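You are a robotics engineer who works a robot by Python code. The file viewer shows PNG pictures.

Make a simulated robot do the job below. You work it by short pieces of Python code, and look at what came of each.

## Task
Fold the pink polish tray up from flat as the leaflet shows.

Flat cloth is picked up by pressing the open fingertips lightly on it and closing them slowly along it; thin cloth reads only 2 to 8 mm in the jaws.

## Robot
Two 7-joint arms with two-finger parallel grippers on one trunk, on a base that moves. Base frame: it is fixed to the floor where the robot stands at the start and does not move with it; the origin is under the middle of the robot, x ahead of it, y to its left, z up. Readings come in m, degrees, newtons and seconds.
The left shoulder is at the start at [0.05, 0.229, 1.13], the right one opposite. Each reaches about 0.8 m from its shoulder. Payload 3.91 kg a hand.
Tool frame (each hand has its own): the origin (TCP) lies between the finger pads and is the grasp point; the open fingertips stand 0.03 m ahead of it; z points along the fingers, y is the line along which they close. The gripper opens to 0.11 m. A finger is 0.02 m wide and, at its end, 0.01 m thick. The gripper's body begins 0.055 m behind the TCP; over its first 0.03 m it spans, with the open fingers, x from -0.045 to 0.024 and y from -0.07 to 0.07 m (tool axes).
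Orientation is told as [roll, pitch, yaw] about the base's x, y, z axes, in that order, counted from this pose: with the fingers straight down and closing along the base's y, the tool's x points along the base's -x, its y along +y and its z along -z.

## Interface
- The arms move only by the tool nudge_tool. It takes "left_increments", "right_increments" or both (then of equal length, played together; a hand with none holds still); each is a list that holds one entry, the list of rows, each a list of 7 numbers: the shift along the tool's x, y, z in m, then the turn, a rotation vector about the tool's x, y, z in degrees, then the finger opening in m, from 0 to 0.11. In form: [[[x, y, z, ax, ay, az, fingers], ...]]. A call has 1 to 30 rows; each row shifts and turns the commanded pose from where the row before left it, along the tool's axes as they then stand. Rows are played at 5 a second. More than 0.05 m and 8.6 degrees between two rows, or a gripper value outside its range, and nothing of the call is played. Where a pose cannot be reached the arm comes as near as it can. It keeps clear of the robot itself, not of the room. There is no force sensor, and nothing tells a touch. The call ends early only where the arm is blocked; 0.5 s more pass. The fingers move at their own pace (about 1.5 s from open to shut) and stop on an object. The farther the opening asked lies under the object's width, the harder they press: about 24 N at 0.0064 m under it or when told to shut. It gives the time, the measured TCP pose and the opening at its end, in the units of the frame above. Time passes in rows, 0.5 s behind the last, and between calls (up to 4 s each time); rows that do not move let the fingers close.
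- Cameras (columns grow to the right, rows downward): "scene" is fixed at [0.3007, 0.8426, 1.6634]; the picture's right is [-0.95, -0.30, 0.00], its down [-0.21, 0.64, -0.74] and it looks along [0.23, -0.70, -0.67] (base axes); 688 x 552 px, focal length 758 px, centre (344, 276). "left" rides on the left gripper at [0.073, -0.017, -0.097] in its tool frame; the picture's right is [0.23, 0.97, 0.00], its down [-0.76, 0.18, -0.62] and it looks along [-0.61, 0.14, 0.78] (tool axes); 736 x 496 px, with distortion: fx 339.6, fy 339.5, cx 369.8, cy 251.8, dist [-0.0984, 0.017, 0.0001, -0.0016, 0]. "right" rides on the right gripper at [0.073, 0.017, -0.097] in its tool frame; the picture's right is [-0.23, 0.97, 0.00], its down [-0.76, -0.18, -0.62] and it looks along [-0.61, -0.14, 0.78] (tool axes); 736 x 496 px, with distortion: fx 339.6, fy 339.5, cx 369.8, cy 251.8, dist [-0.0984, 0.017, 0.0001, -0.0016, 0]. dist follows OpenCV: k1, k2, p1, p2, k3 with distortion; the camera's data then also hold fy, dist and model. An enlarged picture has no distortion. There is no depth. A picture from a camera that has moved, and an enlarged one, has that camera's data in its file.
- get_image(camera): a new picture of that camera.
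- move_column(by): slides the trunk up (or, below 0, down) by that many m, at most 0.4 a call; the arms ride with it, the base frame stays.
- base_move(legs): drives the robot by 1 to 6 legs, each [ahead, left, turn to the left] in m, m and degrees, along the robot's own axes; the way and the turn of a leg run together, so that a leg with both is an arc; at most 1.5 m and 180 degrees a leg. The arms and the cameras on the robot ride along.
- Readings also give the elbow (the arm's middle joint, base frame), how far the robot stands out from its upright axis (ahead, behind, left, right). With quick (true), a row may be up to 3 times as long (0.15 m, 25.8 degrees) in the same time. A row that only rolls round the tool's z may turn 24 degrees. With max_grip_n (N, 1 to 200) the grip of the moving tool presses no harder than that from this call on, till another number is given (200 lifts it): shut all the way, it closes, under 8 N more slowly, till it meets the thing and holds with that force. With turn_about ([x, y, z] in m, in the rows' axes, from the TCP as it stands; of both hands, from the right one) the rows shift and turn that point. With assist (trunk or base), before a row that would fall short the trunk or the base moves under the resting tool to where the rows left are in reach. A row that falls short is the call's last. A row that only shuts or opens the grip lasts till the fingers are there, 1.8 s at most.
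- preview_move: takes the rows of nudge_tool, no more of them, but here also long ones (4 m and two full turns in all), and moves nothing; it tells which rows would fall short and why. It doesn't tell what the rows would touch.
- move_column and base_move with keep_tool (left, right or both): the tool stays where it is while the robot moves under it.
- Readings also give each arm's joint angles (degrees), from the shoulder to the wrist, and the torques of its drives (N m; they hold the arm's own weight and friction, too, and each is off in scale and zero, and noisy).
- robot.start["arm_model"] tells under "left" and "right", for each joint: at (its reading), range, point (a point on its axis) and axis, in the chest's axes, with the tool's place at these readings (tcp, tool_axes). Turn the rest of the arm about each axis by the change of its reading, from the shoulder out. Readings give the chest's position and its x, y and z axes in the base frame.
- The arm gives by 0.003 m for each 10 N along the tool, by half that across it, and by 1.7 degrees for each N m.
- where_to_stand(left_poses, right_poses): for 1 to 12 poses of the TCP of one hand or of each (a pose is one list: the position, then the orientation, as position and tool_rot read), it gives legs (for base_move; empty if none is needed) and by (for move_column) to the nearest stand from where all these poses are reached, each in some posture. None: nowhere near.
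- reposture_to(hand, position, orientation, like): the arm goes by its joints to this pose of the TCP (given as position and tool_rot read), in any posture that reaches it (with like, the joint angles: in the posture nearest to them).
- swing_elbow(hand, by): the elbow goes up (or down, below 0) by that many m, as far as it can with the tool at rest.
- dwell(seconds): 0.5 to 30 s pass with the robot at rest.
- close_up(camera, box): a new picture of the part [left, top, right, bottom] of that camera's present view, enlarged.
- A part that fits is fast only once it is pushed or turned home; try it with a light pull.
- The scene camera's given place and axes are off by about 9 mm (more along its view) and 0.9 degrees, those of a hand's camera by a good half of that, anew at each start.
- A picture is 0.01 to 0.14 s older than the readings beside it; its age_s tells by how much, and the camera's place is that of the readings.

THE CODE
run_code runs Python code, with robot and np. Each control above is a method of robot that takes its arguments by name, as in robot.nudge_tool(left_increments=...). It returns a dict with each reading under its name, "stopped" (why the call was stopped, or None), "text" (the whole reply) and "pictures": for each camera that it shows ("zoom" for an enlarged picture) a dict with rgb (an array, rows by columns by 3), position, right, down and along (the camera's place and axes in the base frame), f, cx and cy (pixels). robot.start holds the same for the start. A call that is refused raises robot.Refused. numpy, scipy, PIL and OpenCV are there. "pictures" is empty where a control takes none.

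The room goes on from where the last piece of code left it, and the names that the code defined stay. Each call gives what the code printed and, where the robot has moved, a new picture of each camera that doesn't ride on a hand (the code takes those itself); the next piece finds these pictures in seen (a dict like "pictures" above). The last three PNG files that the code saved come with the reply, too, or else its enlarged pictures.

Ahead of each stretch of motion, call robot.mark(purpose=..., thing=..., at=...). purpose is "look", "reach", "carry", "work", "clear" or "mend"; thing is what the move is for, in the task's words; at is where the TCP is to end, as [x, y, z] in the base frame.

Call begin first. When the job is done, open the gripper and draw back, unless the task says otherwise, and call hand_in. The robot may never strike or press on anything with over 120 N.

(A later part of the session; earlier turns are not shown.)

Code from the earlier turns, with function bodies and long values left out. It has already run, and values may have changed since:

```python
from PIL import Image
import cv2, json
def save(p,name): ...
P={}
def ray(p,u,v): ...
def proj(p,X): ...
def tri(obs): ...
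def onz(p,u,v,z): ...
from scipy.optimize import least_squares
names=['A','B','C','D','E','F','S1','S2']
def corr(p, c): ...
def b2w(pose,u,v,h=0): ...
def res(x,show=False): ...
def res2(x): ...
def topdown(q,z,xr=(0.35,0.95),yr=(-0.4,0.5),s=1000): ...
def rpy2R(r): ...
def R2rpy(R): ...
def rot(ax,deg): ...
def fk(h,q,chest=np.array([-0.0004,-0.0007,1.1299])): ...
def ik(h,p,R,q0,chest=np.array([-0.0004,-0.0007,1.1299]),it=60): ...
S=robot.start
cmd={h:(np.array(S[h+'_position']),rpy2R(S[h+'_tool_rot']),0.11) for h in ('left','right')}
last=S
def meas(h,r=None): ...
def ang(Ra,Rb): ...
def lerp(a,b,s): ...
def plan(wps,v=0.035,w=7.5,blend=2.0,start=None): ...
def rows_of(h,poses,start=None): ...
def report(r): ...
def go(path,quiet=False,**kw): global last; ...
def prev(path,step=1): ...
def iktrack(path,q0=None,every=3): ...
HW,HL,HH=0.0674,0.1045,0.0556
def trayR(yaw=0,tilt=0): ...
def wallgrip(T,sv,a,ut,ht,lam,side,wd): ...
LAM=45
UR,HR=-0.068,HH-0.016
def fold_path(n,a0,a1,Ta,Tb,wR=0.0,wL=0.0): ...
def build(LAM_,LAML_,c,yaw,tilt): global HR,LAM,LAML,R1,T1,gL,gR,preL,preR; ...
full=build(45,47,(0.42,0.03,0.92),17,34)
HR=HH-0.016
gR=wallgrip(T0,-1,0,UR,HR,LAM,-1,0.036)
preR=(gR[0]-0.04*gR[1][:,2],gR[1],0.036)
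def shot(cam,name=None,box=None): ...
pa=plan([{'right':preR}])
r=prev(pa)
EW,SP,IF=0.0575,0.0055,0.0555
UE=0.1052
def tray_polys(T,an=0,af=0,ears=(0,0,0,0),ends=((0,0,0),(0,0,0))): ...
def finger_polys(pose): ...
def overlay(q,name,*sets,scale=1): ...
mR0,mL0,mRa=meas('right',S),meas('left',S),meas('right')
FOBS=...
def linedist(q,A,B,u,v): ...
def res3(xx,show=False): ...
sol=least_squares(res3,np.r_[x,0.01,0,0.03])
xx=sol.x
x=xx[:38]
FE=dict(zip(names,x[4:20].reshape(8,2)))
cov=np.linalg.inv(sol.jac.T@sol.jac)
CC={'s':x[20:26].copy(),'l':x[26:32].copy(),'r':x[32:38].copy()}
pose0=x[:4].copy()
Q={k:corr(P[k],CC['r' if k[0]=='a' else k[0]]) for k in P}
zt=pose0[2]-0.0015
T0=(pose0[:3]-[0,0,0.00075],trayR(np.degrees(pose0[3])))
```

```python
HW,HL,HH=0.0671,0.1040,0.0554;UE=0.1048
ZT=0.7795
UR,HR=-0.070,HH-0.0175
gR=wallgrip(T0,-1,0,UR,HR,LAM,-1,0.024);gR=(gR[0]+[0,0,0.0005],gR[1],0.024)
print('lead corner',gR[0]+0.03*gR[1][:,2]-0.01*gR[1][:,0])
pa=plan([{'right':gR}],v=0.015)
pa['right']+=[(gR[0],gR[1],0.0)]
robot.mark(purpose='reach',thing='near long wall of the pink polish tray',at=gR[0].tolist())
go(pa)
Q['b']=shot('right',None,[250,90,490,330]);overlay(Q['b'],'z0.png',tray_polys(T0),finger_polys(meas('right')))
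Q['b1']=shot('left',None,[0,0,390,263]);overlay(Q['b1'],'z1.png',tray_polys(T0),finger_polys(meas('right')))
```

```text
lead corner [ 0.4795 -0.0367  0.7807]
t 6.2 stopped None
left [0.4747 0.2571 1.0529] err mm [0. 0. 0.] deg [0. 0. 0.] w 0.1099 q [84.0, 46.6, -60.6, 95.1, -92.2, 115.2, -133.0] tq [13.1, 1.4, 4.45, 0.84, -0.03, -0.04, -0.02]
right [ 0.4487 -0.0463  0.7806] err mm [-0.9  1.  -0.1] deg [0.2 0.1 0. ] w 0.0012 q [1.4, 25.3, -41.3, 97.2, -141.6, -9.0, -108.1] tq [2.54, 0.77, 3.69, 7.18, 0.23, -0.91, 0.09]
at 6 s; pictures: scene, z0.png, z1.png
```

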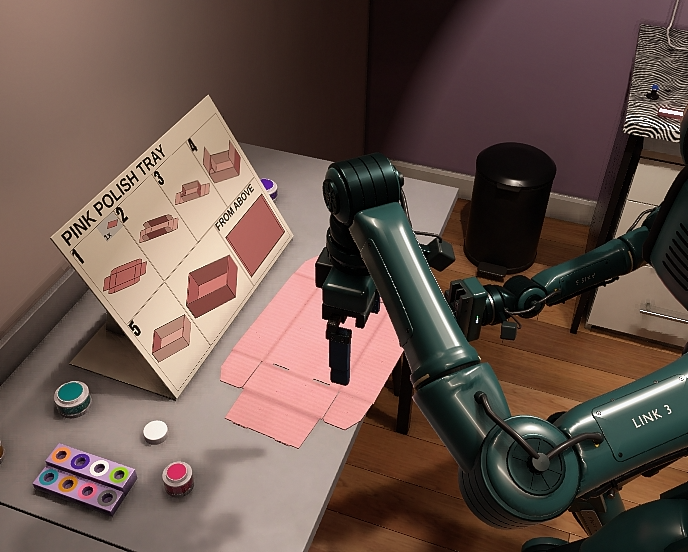

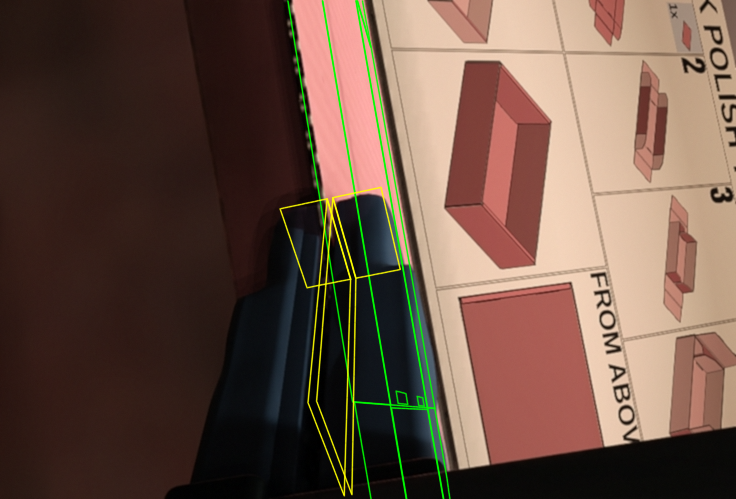

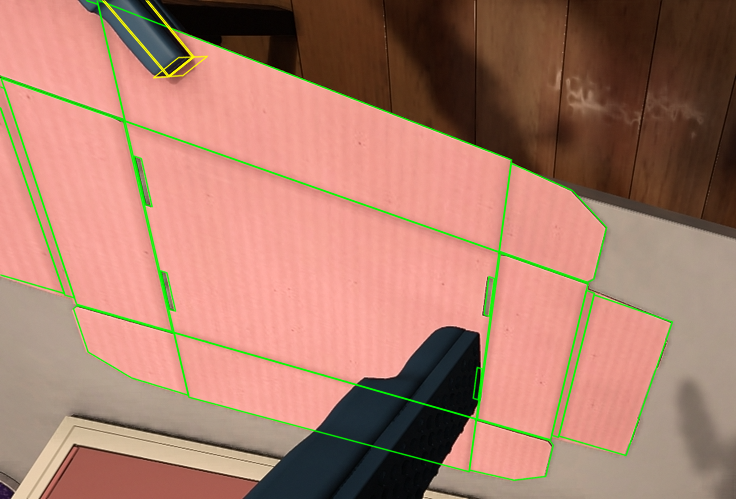

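```python
from scipy.spatial import cKDTree
def boxpts(x,y,z,d=0.004):
    g=[np.linspace(a,b,max(2,int(abs(b-a)/d)+1)) for a,b in(x,y,z)];G=np.stack(np.meshgrid(*g,indexing='ij'),-1)
    m=np.zeros(G.shape[:3],bool);m[[0,-1]]=1;m[:,[0,-1]]=1;m[:,:,[0,-1]]=1;return G[m]
def handparts(h,pose):
    p,R,w=pose;s=1 if h=='right' else -1;o={}
    for sy in(-1,1):
        o[f'f{sy}']=np.r_[boxpts((-.01,.01),(sy*w/2,sy*(w/2+.01)),(0.008,.03),.002),boxpts((-.0105,.0105),(sy*w/2,sy*(w/2+.014)),(-.04,.008),.003),boxpts((-.013,.013),(sy*w/2,sy*(w/2+.016)),(-.055,-.04))]
    o['body']=np.r_[boxpts((-.024,.024),(-.07,.07),(-.11,-.055),.006),boxpts((-.045,-.024),(-.035,.035),(-.115,-.06),.006)]
    o['cam']=boxpts((.055,.098),(s*.017-.02,s*.017+.02),(-.13,-.085),.006)
    th=np.linspace(0,2*np.pi,30);o['wrist']=np.array([[.045*np.cos(t),.045*np.sin(t),z] for t in th for z in np.linspace(-.235,-.11,12)])
    return {k:p+v@R.T for k,v in o.items()}
def polypts(pl,d=0.003):
    out=[]
    for i in range(1,len(pl)-1):
        a,b,c=pl[0],pl[i],pl[i+1];n=int(max(np.linalg.norm(b-a),np.linalg.norm(c-a))/d)+2
        s,t=np.meshgrid(np.linspace(0,1,n),np.linspace(0,1,n));m=s+t<=1.0001
        out.append(a+s[m][:,None]*(b-a)+t[m][:,None]*(c-a))
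    return np.concatenate(out)
def clear(h,pose,polys,other=None,thr=0.012):
    hp=handparts(h,pose);tr={k:cKDTree(polypts(v)) for k,v in polys.items() if not k.startswith('slot')}
    if other: tr['OTHER']=cKDTree(np.concatenate(list(handparts('left' if h=='right' else 'right',other).values())))
    out=[]
    for a,pts in hp.items():
        for k,t in tr.items():
            d=t.query(pts,distance_upper_bound=0.05)[0].min()
            if d<(thr if k!='OTHER' else 0.03): out.append(f'{a}-{k}:{d*1000:.0f}')
        on=pts[pts[:,0]>0.482+0.026*pts[:,1]]
        if len(on) and on[:,2].min()-ZT<thr: out.append(f'{a}-TABLE:{(on[:,2].min()-ZT)*1000:.0f}')
        dl=((0.748+0.055*pts[:,1]+(pts[:,2]-ZT)*0.57)-pts[:,0]).min()*0.87
        if dl<0.03: out.append(f'{a}-LEAF:{dl*1000:.0f}')
    return out
def T_from_R(pose,a=0):
    g=wallgrip((np.zeros(3),np.eye(3)),-1,a,UR,HR,LAM,-1,0);Rb=pose[1]@g[1].T;return (pose[0]-Rb@g[0],Rb)
T1=(np.array([0.42,0.03,0.92]),trayR(17,34));LAML=47
UL,HLt=0.062,HH-0.028
gL=wallgrip(T1,1,0,UL,HLt,LAML,1,0.05);preL=(gL[0]-0.065*gL[1][:,2],gL[1],0.05)
R1=wallgrip(T1,-1,0,UR,HR,LAM,-1,0)
Tm=(T0[0]+[-0.01,0,0.035],trayR(-6,7));Rm=wallgrip(Tm,-1,0,UR,HR,LAM,-1,0)
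Lm=lerp(cmd['left'],preL,0.2);Lm=(Lm[0]+[0,0.005,0.015],Lm[1],Lm[2])
pa=plan([{'right':Rm,'left':Lm},{'right':R1,'left':preL}],v=0.02,w=7.8)
for i in range(0,len(pa['left']),2):
    print(i,clear('left',pa['left'][i],tray_polys(T_from_R(pa['right'][i])),pa['right'][i],thr=0.03))
r=prev(pa)
```

```text
0 []
2 []
4 []
6 []
8 []
10 []
12 []
14 []
16 ['f-1-ear11:16']
18 ['f-1-wall1:18', 'f-1-ear11:10']
20 ['f-1-wall1:29', 'f-1-ear11:28', 'f1-wall1:29', 'f1-ear11:28']
21 rows: every row is in reach
at 6 s; pictures: scene
```

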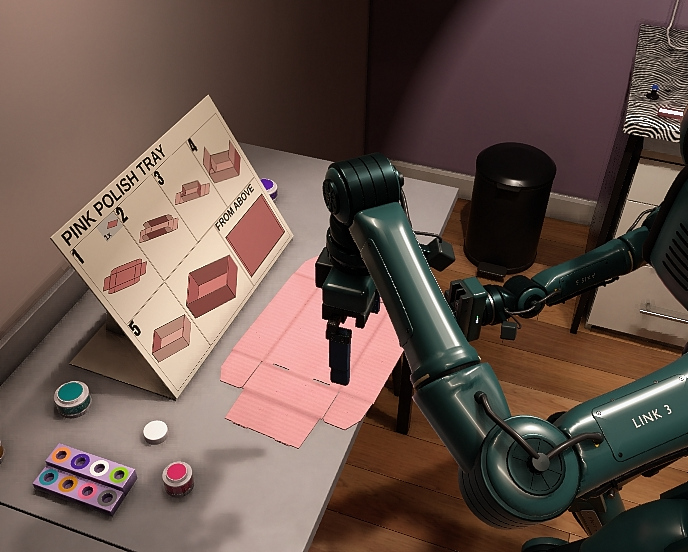

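```python
Lm2=lerp(Lm,preL,0.75);Lm2=(Lm2[0]+[0.008,0.02,0.012],Lm2[1],Lm2[2])
pa=plan([{'right':Rm,'left':Lm},{'right':lerp(Rm,R1,0.85),'left':Lm2},{'right':R1,'left':preL}],v=0.02,w=7.8)
for i in range(12,len(pa['left']),1):
    print(i,clear('left',pa['left'][i],tray_polys(T_from_R(pa['right'][i])),pa['right'][i],thr=0.025))
r=prev(pa)
if 'every row' in r['text']:
    robot.mark(purpose='carry',thing='pink polish tray (lift it so that the left hand can take the far wall)',at=R1[0].tolist())
    go(pa)
    Tn=T_from_R(meas('right'))
    Q['c']=shot('left');overlay(Q['c'],'z0.png',tray_polys(Tn),finger_polys(meas('left')),scale=1.5)
    Q['c1']=shot('right');overlay(Q['c1'],'z1.png',tray_polys(Tn),finger_polys(meas('left')),scale=1.5)
    Q['c2']=shot('scene');overlay(Q['c2'],'z2.png',tray_polys(Tn),finger_polys(meas('left')),scale=1.5)
```

```text
12 []
13 []
14 []
15 []
16 ['f-1-ear11:21']
17 ['f-1-ear11:16']
18 ['f-1-ear11:20']
19 []
20 []
21 rows: every row is in reach
t 11.0 stopped None
left [0.5083 0.1933 1.0088] err mm [ 0.5 -1.  -0.3] deg [-0.2 -0.2 -0.1] w 0.0501 q [89.5, 45.2, -99.0, 64.2, -18.6, 88.5, -35.1] tq [14.99, 1.78, 4.35, 0.25, 0.72, -0.04, -0.01]
right [ 0.3467 -0.0871  0.8498] err mm [0.1 0.7 0.4] deg [0.1 0.  0.1] w 0.0015 q [22.7, 50.7, -76.5, 99.8, -151.8, -54.0, -105.7] tq [3.75, 4.16, 5.33, 5.29, 0.42, -0.92, 0.08]
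at 11 s; pictures: scene, z0.png, z1.png, z2.png
```

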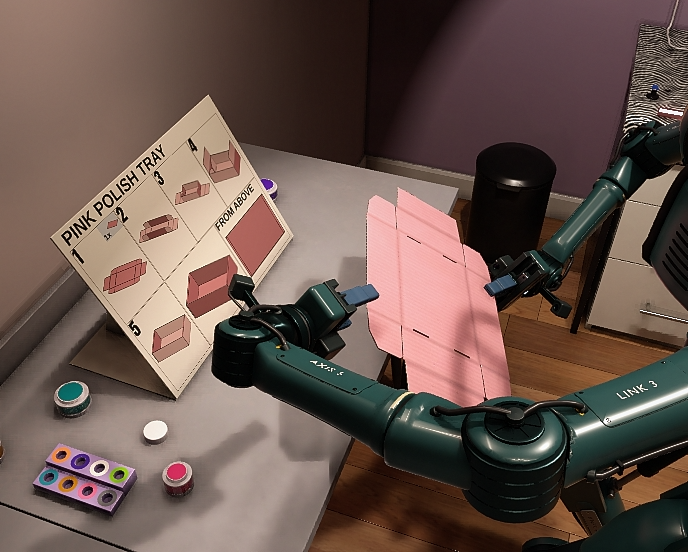

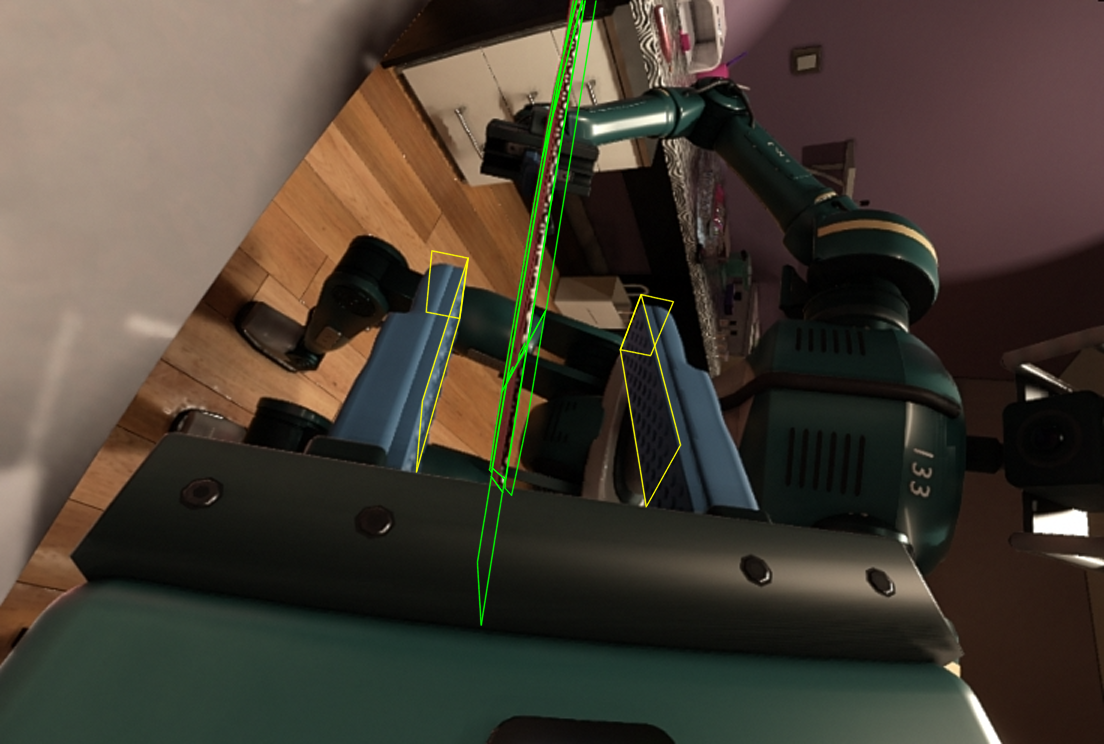

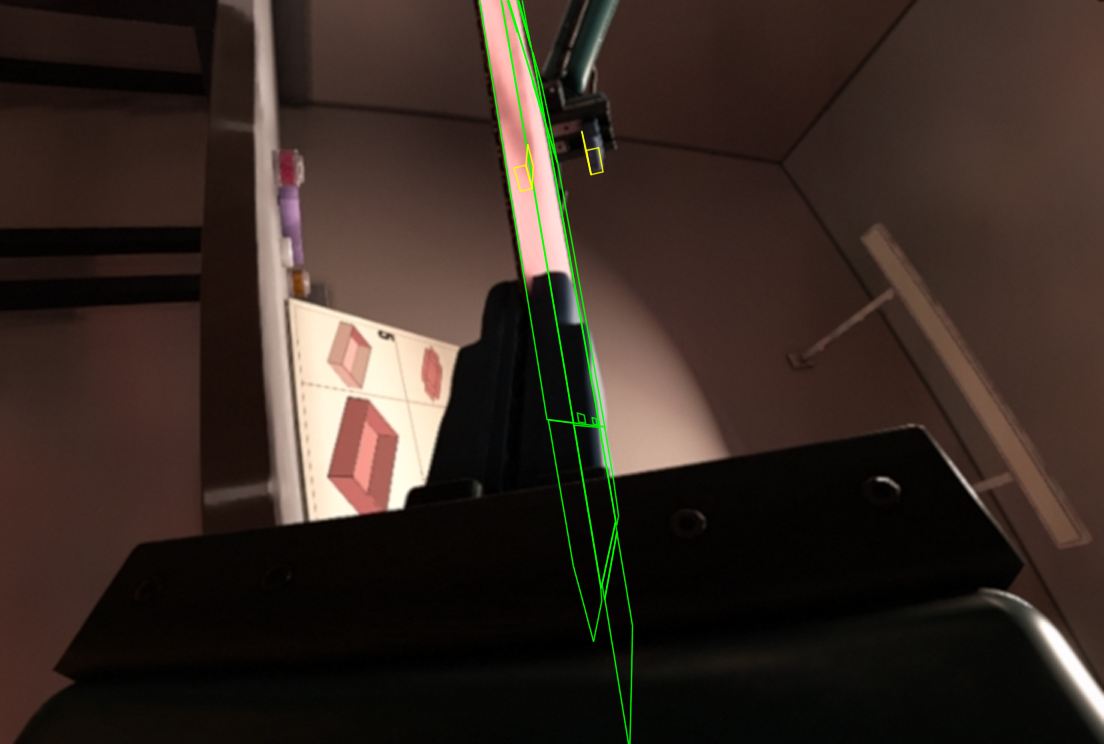

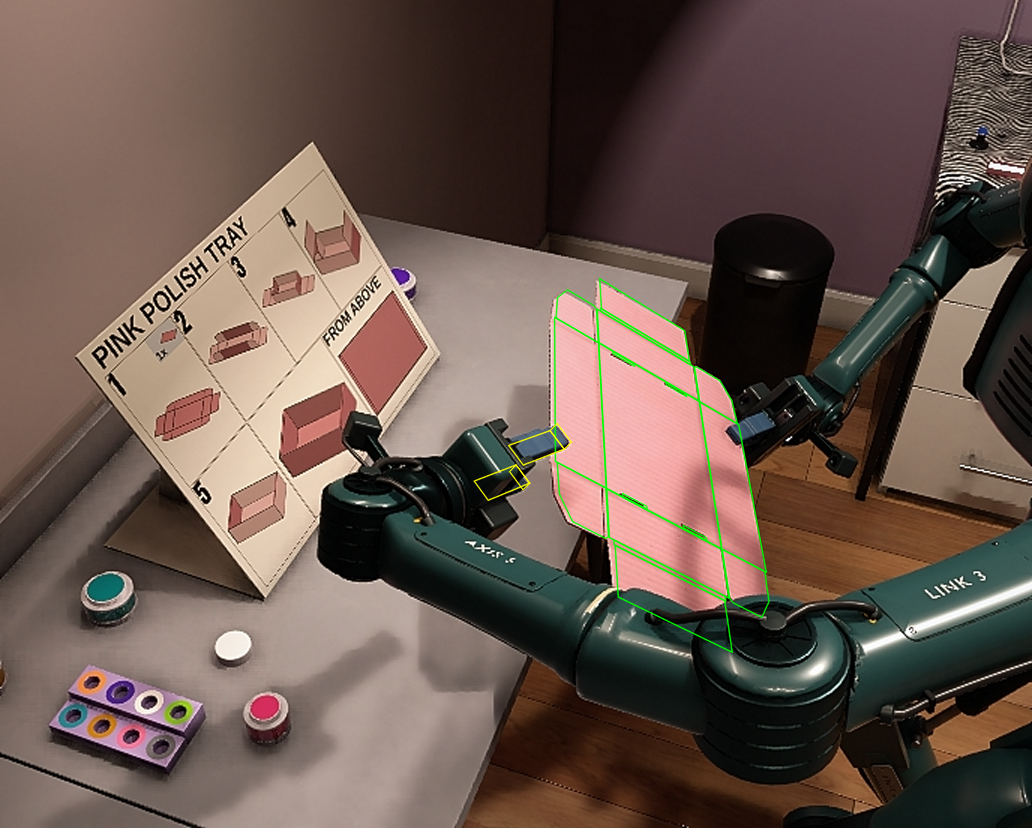

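```python
Q['d']=shot('left','z1.png',[250,120,490,340]);overlay(Q['d'],'z0.png',tray_polys(Tn),finger_polys(meas('left')))
Q['d1']=shot('scene',None,[320,175,530,400]);overlay(Q['d1'],'z2.png',tray_polys(Tn),{**finger_polys(meas('left')),**{k+'r':v for k,v in finger_polys(meas('right')).items()}},scale=1.5)
mLd=meas('left');mRd=meas('right')
```

```text
at 11 s; pictures: z1.png, z0.png, z2.png
```

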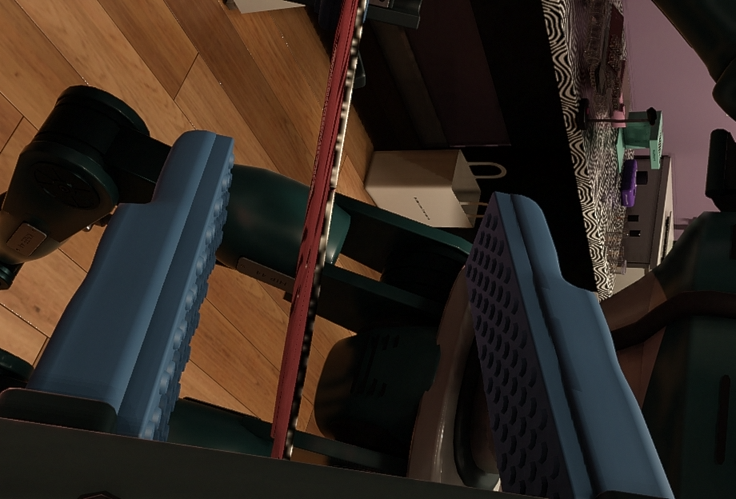

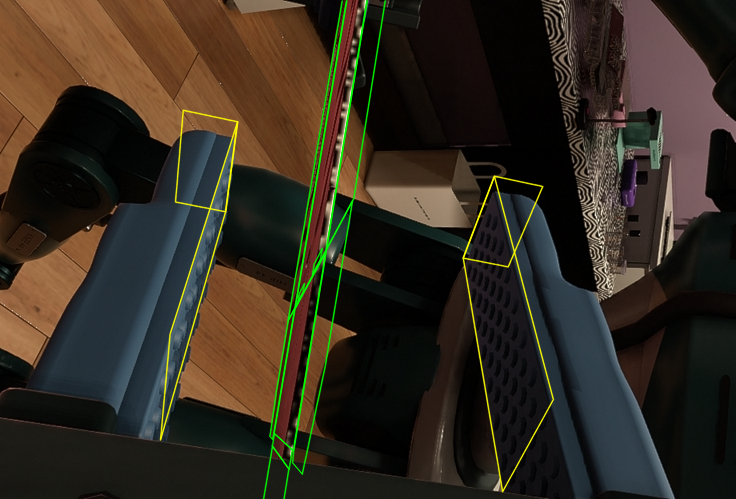

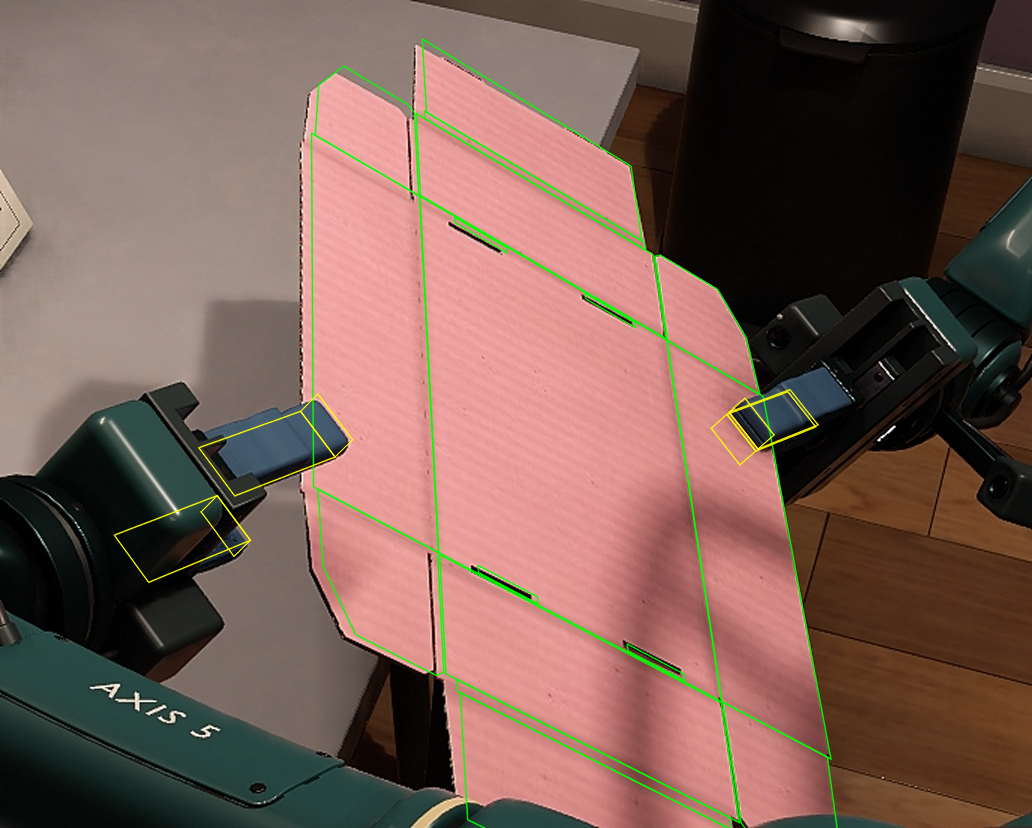

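```python
P['d']=Q['d']['raw']
FOBS+=[('d','l',mLd,1,-1,233,138,2),('d','l',mLd,1,1,496,192,2),('d','l',mLd,-1,1,466,266,3)]
sol=least_squares(res3,xx);xx=sol.x;res3(xx,True);x=xx[:38]
print(sol.cost,x[:4],np.degrees(x[3]),xx[38:]);print(x[20:].reshape(3,6))
CC={'s':x[20:26].copy(),'l':x[26:32].copy(),'r':x[32:38].copy()}
gL=wallgrip(T1,1,0,UL,HLt,LAML,1,0.028)
pa=plan([{'left':gL}],v=0.018);pa['left']+=[(gL[0],gL[1],0.0)]
print(clear('left',gL,tray_polys(T1),thr=0.012))
robot.mark(purpose='reach',thing='far long wall of the pink polish tray',at=gL[0].tolist())
go(pa)
Q['e1']=shot('scene',None,[320,175,530,400]);overlay(Q['e1'],'z2.png',tray_polys(T1),{**finger_polys(meas('left')),**{k+'r':v for k,v in finger_polys(meas('right')).items()}},scale=1.5)
T2=(np.array([0.565,0.02,ZT+0.00075+0.03]),trayR(-1.5,0))
fp=fold_path(28,0,112,T1,T2)
for i in range(0,28,3):
    s=(i+1)/28;s=0.5*s+0.5*(3*s*s-2*s**3);T=lerp((*T1,0),(*T2,0),s)[:2];pl=tray_polys(T,112*s,112*s)
    allp=np.concatenate(list(pl.values()))
    print(i,round(112*s),round(allp[:,2].min(),3),[c for c in clear('left',fp['left'][i],pl,fp['right'][i]) if not c.startswith('f')],[c for c in clear('right',fp['right'][i],pl) if not c.startswith('f')])
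print(np.abs(np.linalg.norm(np.array(rows_of('right',fp['right']))[:,3:6],axis=1)).max())
r=prev(fp)
```

```text
a1 [ 7.2865 -0.1991]
a1 [ 4.7225 -3.889 ]
a1 [1.8393 1.8068]
r0 [-1.1675 -0.5204]
r0 [-1.0484 -1.8683]
r2 [-2.9697  4.0422]
r2 [-3.0804 -3.9764]
l2 [-1.9158  7.3018]
l2 [-2.4129  4.2372]
l0 [2.1954 2.1471]
l0 [0.9401 4.2125]
d [-0.0332 -5.2463]
d [-0.04   -3.6642]
d [ 0.8036 -2.8215]
edge 0.2887972740556535
edge 1.6294209167472453
edge -1.4961851528289998
far edge -2.9672169239294988
far edge -0.6499500580562376
72.37212086764393 [ 0.5858  0.0277  0.781  -0.123 ] -7.048310679689561 [0.0092 0.0006 0.0291]
[[-0.0049 -0.0034 -0.0023  0.0159  0.0025 -0.0185]
 [ 0.0025 -0.0022 -0.0044  0.0019 -0.0044  0.0003]
 [ 0.004   0.0012  0.      0.0056  0.005  -0.0014]]
[]
t 13.1 stopped None
left [0.4868 0.1366 0.9835] err mm [ 0.2 -1.5 -0.8] deg [-0.  -0.2 -0.1] w 0.0018 q [87.1, 44.3, -99.8, 74.3, -19.4, 76.9, -34.1] tq [14.29, 1.97, 5.04, 0.54, 0.83, 0.02, -0.05]
right [ 0.3468 -0.087   0.8499] err mm [0.2 0.8 0.5] deg [ 0.2 -0.   0. ] w 0.0015 q [22.6, 50.2, -76.7, 98.8, -152.0, -54.6, -105.7] tq [3.37, 4.85, 5.2, 5.62, 0.46, -0.96, 0.08]
0 2 0.852 [] []
3 11 0.855 [] []
6 23 0.861 [] []
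9 36 0.855 [] []
12 51 0.845 [] []
15 66 0.835 [] []
18 80 0.827 [] []
21 93 0.82 [] []
24 104 0.814 [] []
27 112 0.81 [] []
6.551530803390825
28 rows: every row is in reach
at 13 s; pictures: scene, z2.png
```

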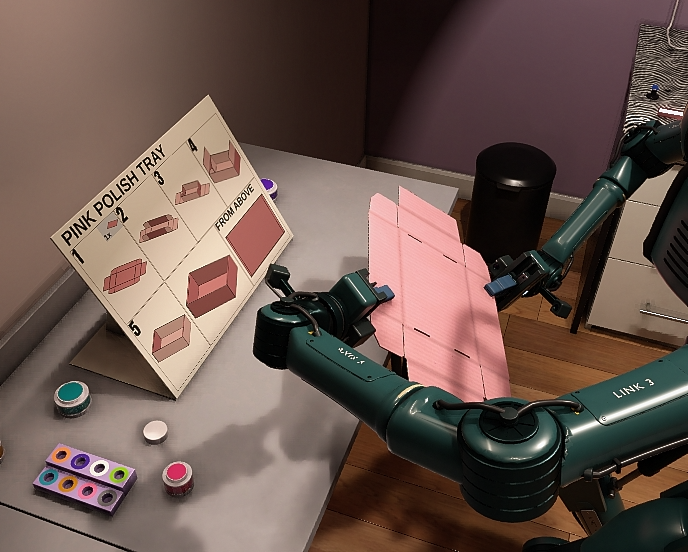

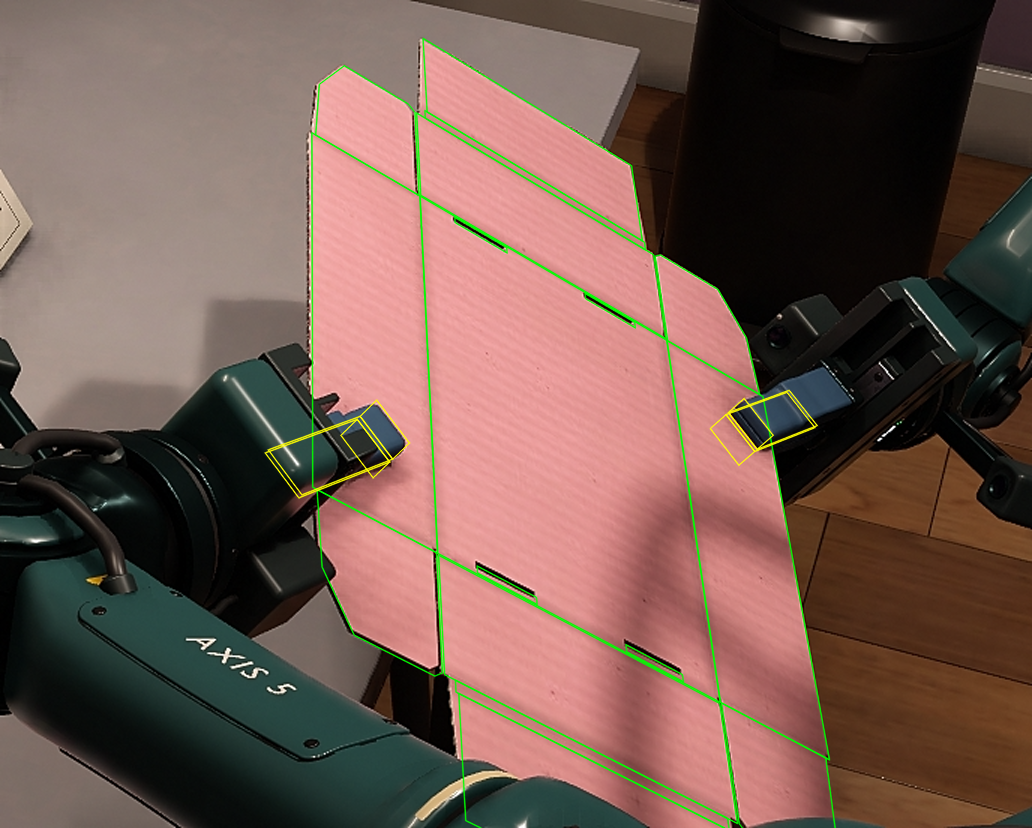

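```python
def fold_seg(n,s0,s1,amax=112):
    out={'left':[],'right':[]}
    for i in range(1,n+1):
        t=i/n;t=0.5*t+0.5*(3*t*t-2*t**3);s=s0+(s1-s0)*t
        T=lerp((*T1,0),(*T2,0),s)[:2];a=amax*s
        out['right'].append(wallgrip(T,-1,a,UR,HR,LAM,-1,0));out['left'].append(wallgrip(T,1,a,UL,HLt,LAML,1,0))
    return out,T,a
fp,Tc,ac=fold_seg(14,0,0.48)
r=prev(fp)
def both(): return {**finger_polys(meas('left')),**{k+'r':v for k,v in finger_polys(meas('right')).items()}}
if 'every row' in r['text']:
    robot.mark(purpose='work',thing='long walls of the pink polish tray (fold up)',at=wallgrip(T2,-1,112,UR,HR,LAM,-1,0)[0].tolist())
    go(fp)
    Q['f']=shot('scene',None,[250,175,490,420]);overlay(Q['f'],'z0.png',tray_polys(Tc,ac,ac),both(),scale=1.5)
    Q['f1']=shot('left');overlay(Q['f1'],'z1.png',tray_polys(Tc,ac,ac),both(),scale=1.3)
    Q['f2']=shot('right');overlay(Q['f2'],'z2.png',tray_polys(Tc,ac,ac),both(),scale=1.3)
```

```text
14 rows: every row is in reach
t 16.4 stopped None
left [0.5578 0.1163 0.9361] err mm [ 1.5 -1.6  1. ] deg [-0.   0.1 -0.1] w 0.0017 q [86.7, 34.8, -98.5, 65.1, -38.9, 67.1, -58.5] tq [16.2, 1.46, 4.6, 0.21, 0.51, -0.49, -0.11]
right [ 0.3919 -0.0813  0.8802] err mm [-0.1 -0.1  0.7] deg [ 0.3  0.  -0.1] w 0.0012 q [6.6, 45.2, -32.0, 126.6, -118.9, 36.6, -81.8] tq [2.86, 4.53, 4.44, 5.55, 0.53, -0.53, 0.13]
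at 16 s; pictures: scene, z0.png, z1.png, z2.png
```

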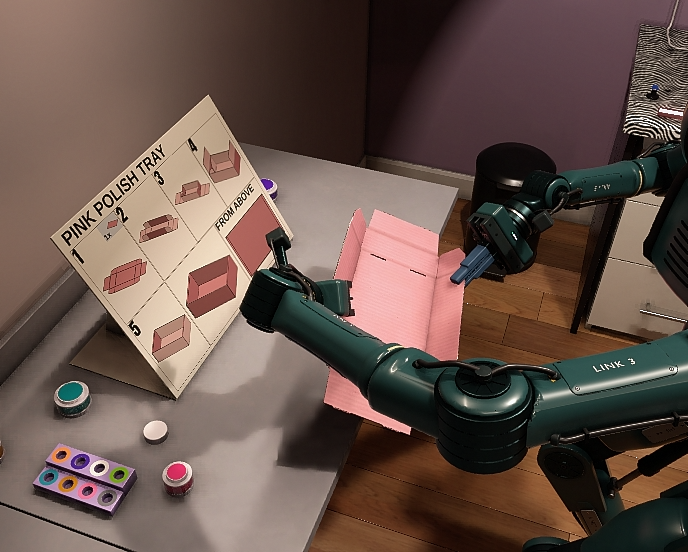

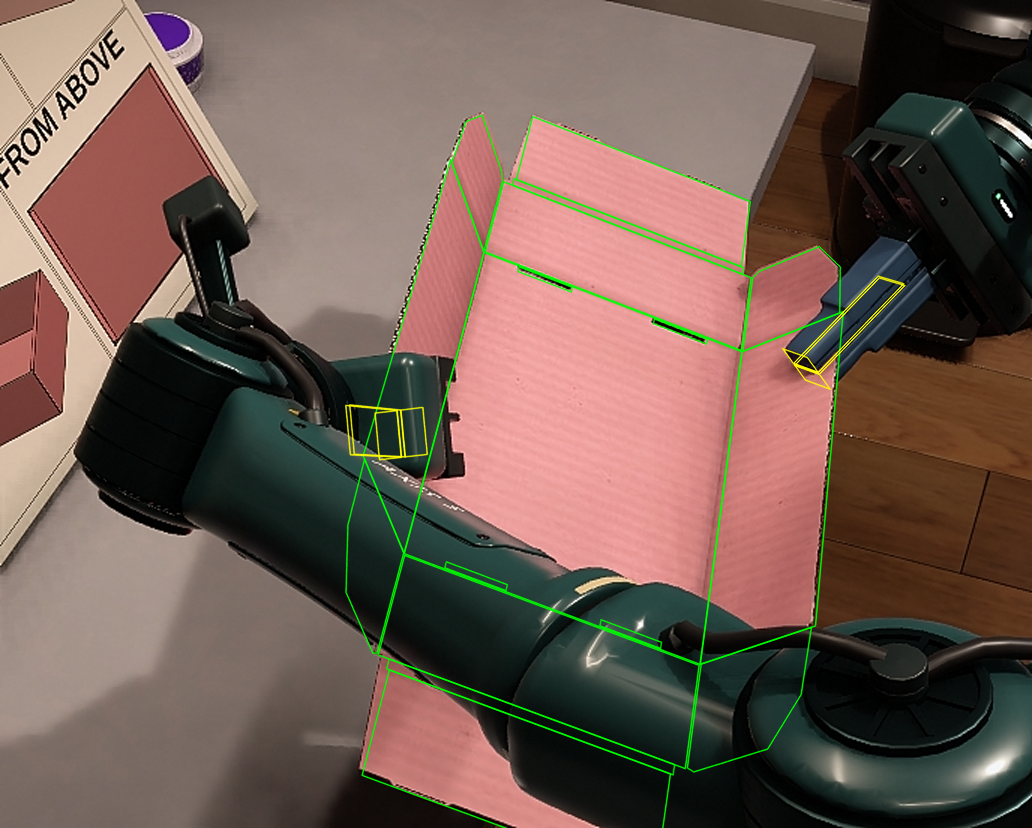

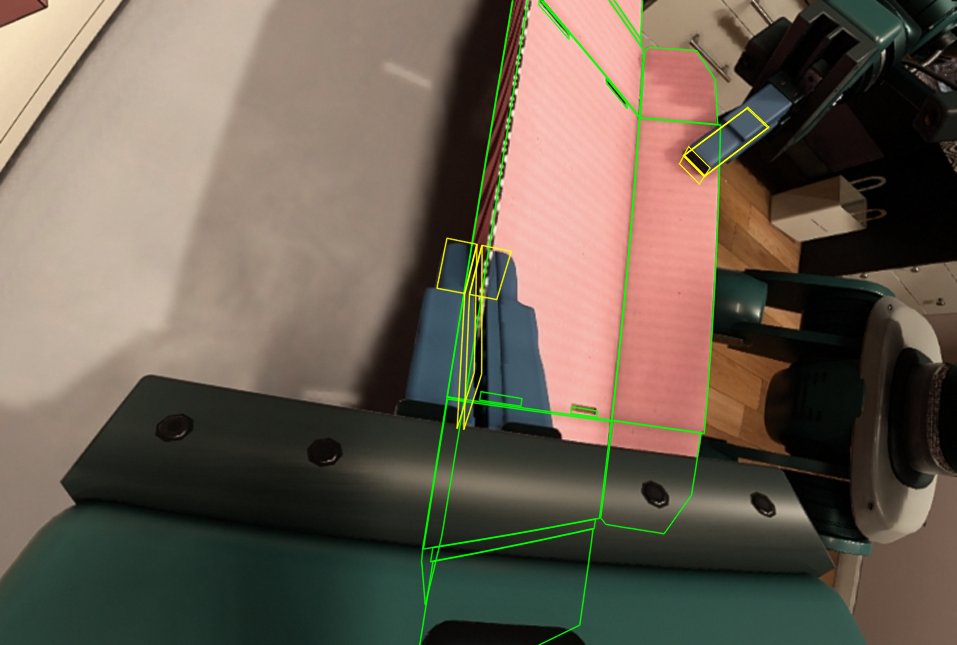

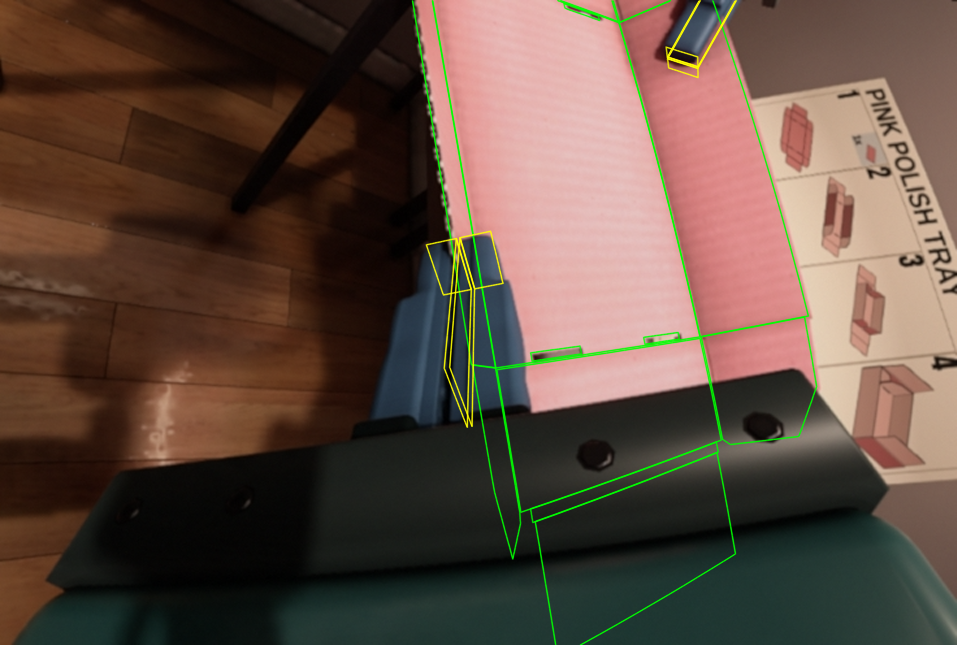

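```python
fp,Tc,ac=fold_seg(14,0.48,1.0)
T3=(np.array([0.565,0.02,ZT+0.0012]),trayR(-1.5,0))
for i in range(1,8):
    t=i/7;t=3*t*t-2*t**3;T=lerp((*T2,0),(*T3,0),t)[:2];a=112-22*t
    fp['right'].append(wallgrip(T,-1,a,UR,HR,LAM,-1,0));fp['left'].append(wallgrip(T,1,a,UL,HLt,LAML,1,0))
r=prev(fp)
if 'every row' in r['text']:
    robot.mark(purpose='work',thing='long walls of the pink polish tray (fold up)',at=fp['right'][-1][0].tolist())
    go(fp)
    Tc=T3
    Q['g']=shot('scene',None,[200,200,440,450]);overlay(Q['g'],'z0.png',tray_polys(Tc,90,90),both(),scale=1.5)
    Q['g1']=shot('left');overlay(Q['g1'],'z1.png',tray_polys(Tc,90,90),both(),scale=1.3)
    Q['g2']=shot('right');overlay(Q['g2'],'z2.png',tray_polys(Tc,90,90),both(),scale=1.3)
```

```text
21 rows: every row is in reach
t 21.1 stopped None
left [0.6328 0.1024 0.8312] err mm [-1.5  0.2  2.6] deg [-0.2 -0.6 -0.1] w 0.0017 q [73.7, 5.4, -93.4, 8.7, -38.8, 77.1, -101.8] tq [17.3, 0.11, 0.85, 0.8, 0.79, -0.25, 0.07]
right [ 0.4953 -0.0682  0.8428] err mm [-0.2  1.2  3. ] deg [ 0.2 -0.3 -0.3] w 0.0012 q [38.5, 26.8, -39.3, 87.5, -100.3, 75.7, -54.7] tq [6.78, 1.97, 3.94, 3.85, 0.44, 0.32, -0.02]
at 21 s; pictures: scene, z0.png, z1.png, z2.png
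```

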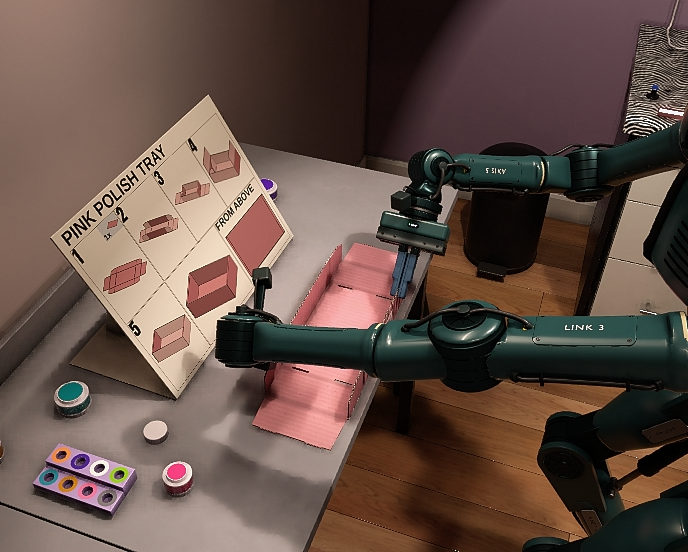

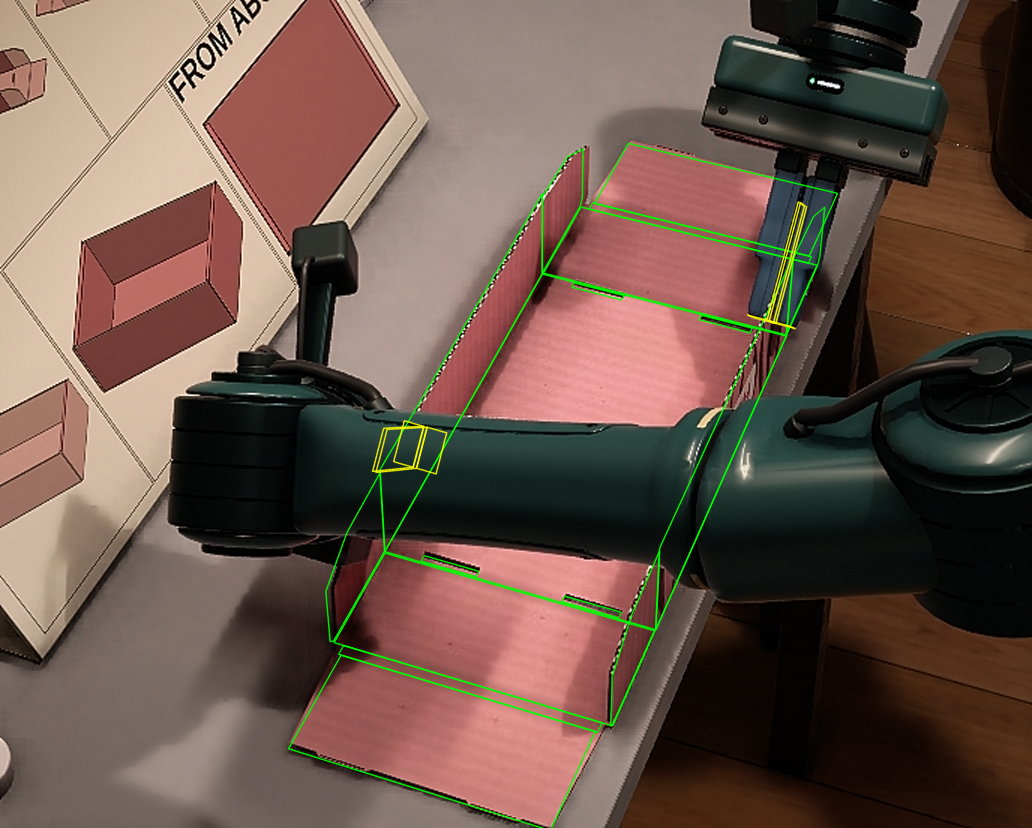

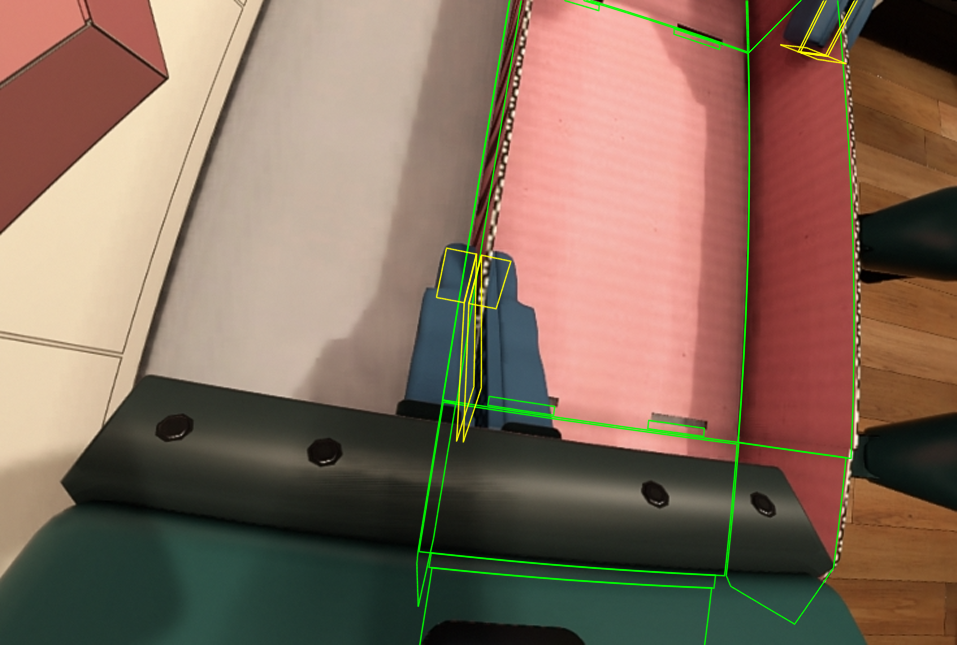

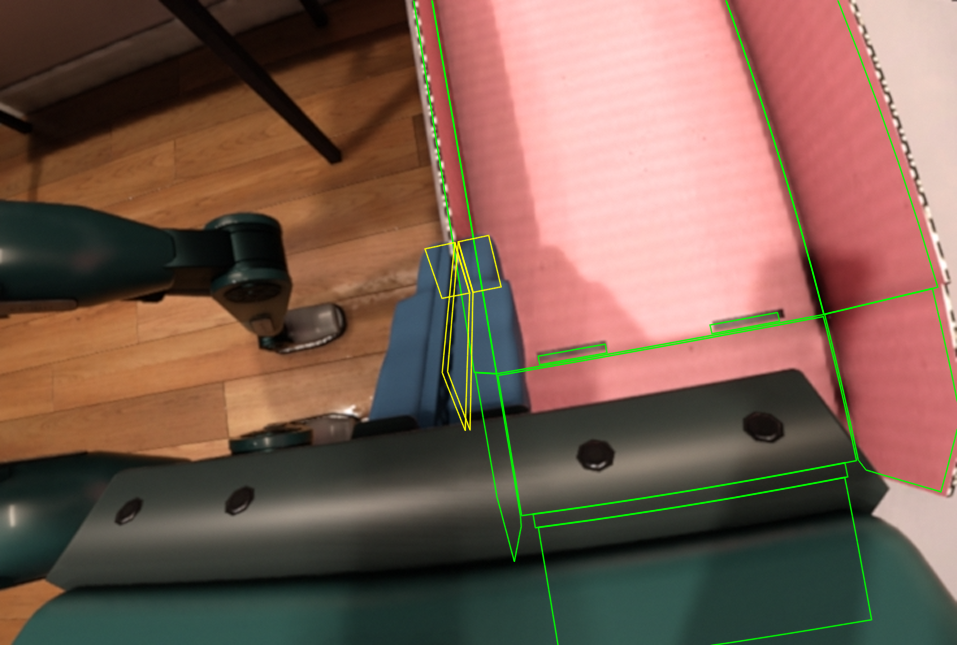

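```python
pl_=(cmd['left'][0]+[0,0,0.0015],cmd['left'][1],0.0)
pr_=(cmd['right'][0]+[0,0,0.003],cmd['right'][1],0.04)
robot.mark(purpose='clear',thing='near long wall of the pink polish tray',at=pr_[0].tolist())
go({'left':[pl_]*3,'right':[pr_]*3})
Q['h']=shot('scene',None,[200,200,440,450]);overlay(Q['h'],'z0.png',tray_polys(Tc,90,90),both(),scale=1.5)
Q['h1']=shot('left');overlay(Q['h1'],'z1.png',tray_polys(Tc,90,90),both(),scale=1.3)
Q['h2']=shot('right');overlay(Q['h2'],'z2.png',tray_polys(Tc,90,90),both(),scale=1.3)
print(last['text'])
```

```text
t 21.9 stopped None
left [0.634  0.1006 0.8327] err mm [-0.3 -1.6  2.6] deg [-0.1 -0.7  0. ] w 0.0017 q [74.0, 6.7, -92.5, 11.5, -40.0, 75.9, -100.4] tq [17.02, 1.56, 0.63, 0.41, 0.53, 0.13, -0.18]
right [ 0.4954 -0.0682  0.8426] err mm [-0.1  1.2 -0.2] deg [0.1 0.1 0.2] w 0.0404 q [39.0, 26.6, -39.4, 87.0, -99.9, 76.5, -54.9] tq [9.48, 1.17, 5.87, 4.85, 0.79, -0.43, 0.03]
time: 21.9
left_position: [0.634, 0.1006, 0.8327]
left_tool_rot: [-1.0, 47.1, 87.8]
left_width: 0.0017
left_joint angles: [74.0, 6.7, -92.5, 11.5, -40.0, 75.9, -100.4]
left_joint torques: [17.02, 1.56, 0.63, 0.41, 0.53, 0.13, -0.18]
left_elbow: [0.3489, 0.2443, 1.0446]
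right_position: [0.4954, -0.0682, 0.8426]
right_tool_rot: [-0.2, 45.1, -91.4]
right_width: 0.0404
right_joint angles: [39.0, 26.6, -39.4, 87.0, -99.9, 76.5, -54.9]
right_joint torques: [9.48, 1.17, 5.87, 4.85, 0.79, -0.43, 0.03]
right_elbow: [0.2382, -0.3586, 0.9216]
left joints allow a turn about the tool's z of: [70.0, -270.0]
right joints allow a turn about the tool's z of: [260.0, -110.0]
trunk travel left (down, up): [-0.354, 0.149]
robot x, y, heading: [-0.0, 0.0037, -0.0]
stands out: [0.692, 0.295, 0.307, 0.43]
chest position: [0.0004, 0.0006, 1.1323]
chest axes: [[1.0, 0.0, 0.0], [0.0, 1.0, 0.0001], [0.0, -0.0001, 1.0]]
at 22 s; pictures: scene, z0.png, z1.png, z2.png
```

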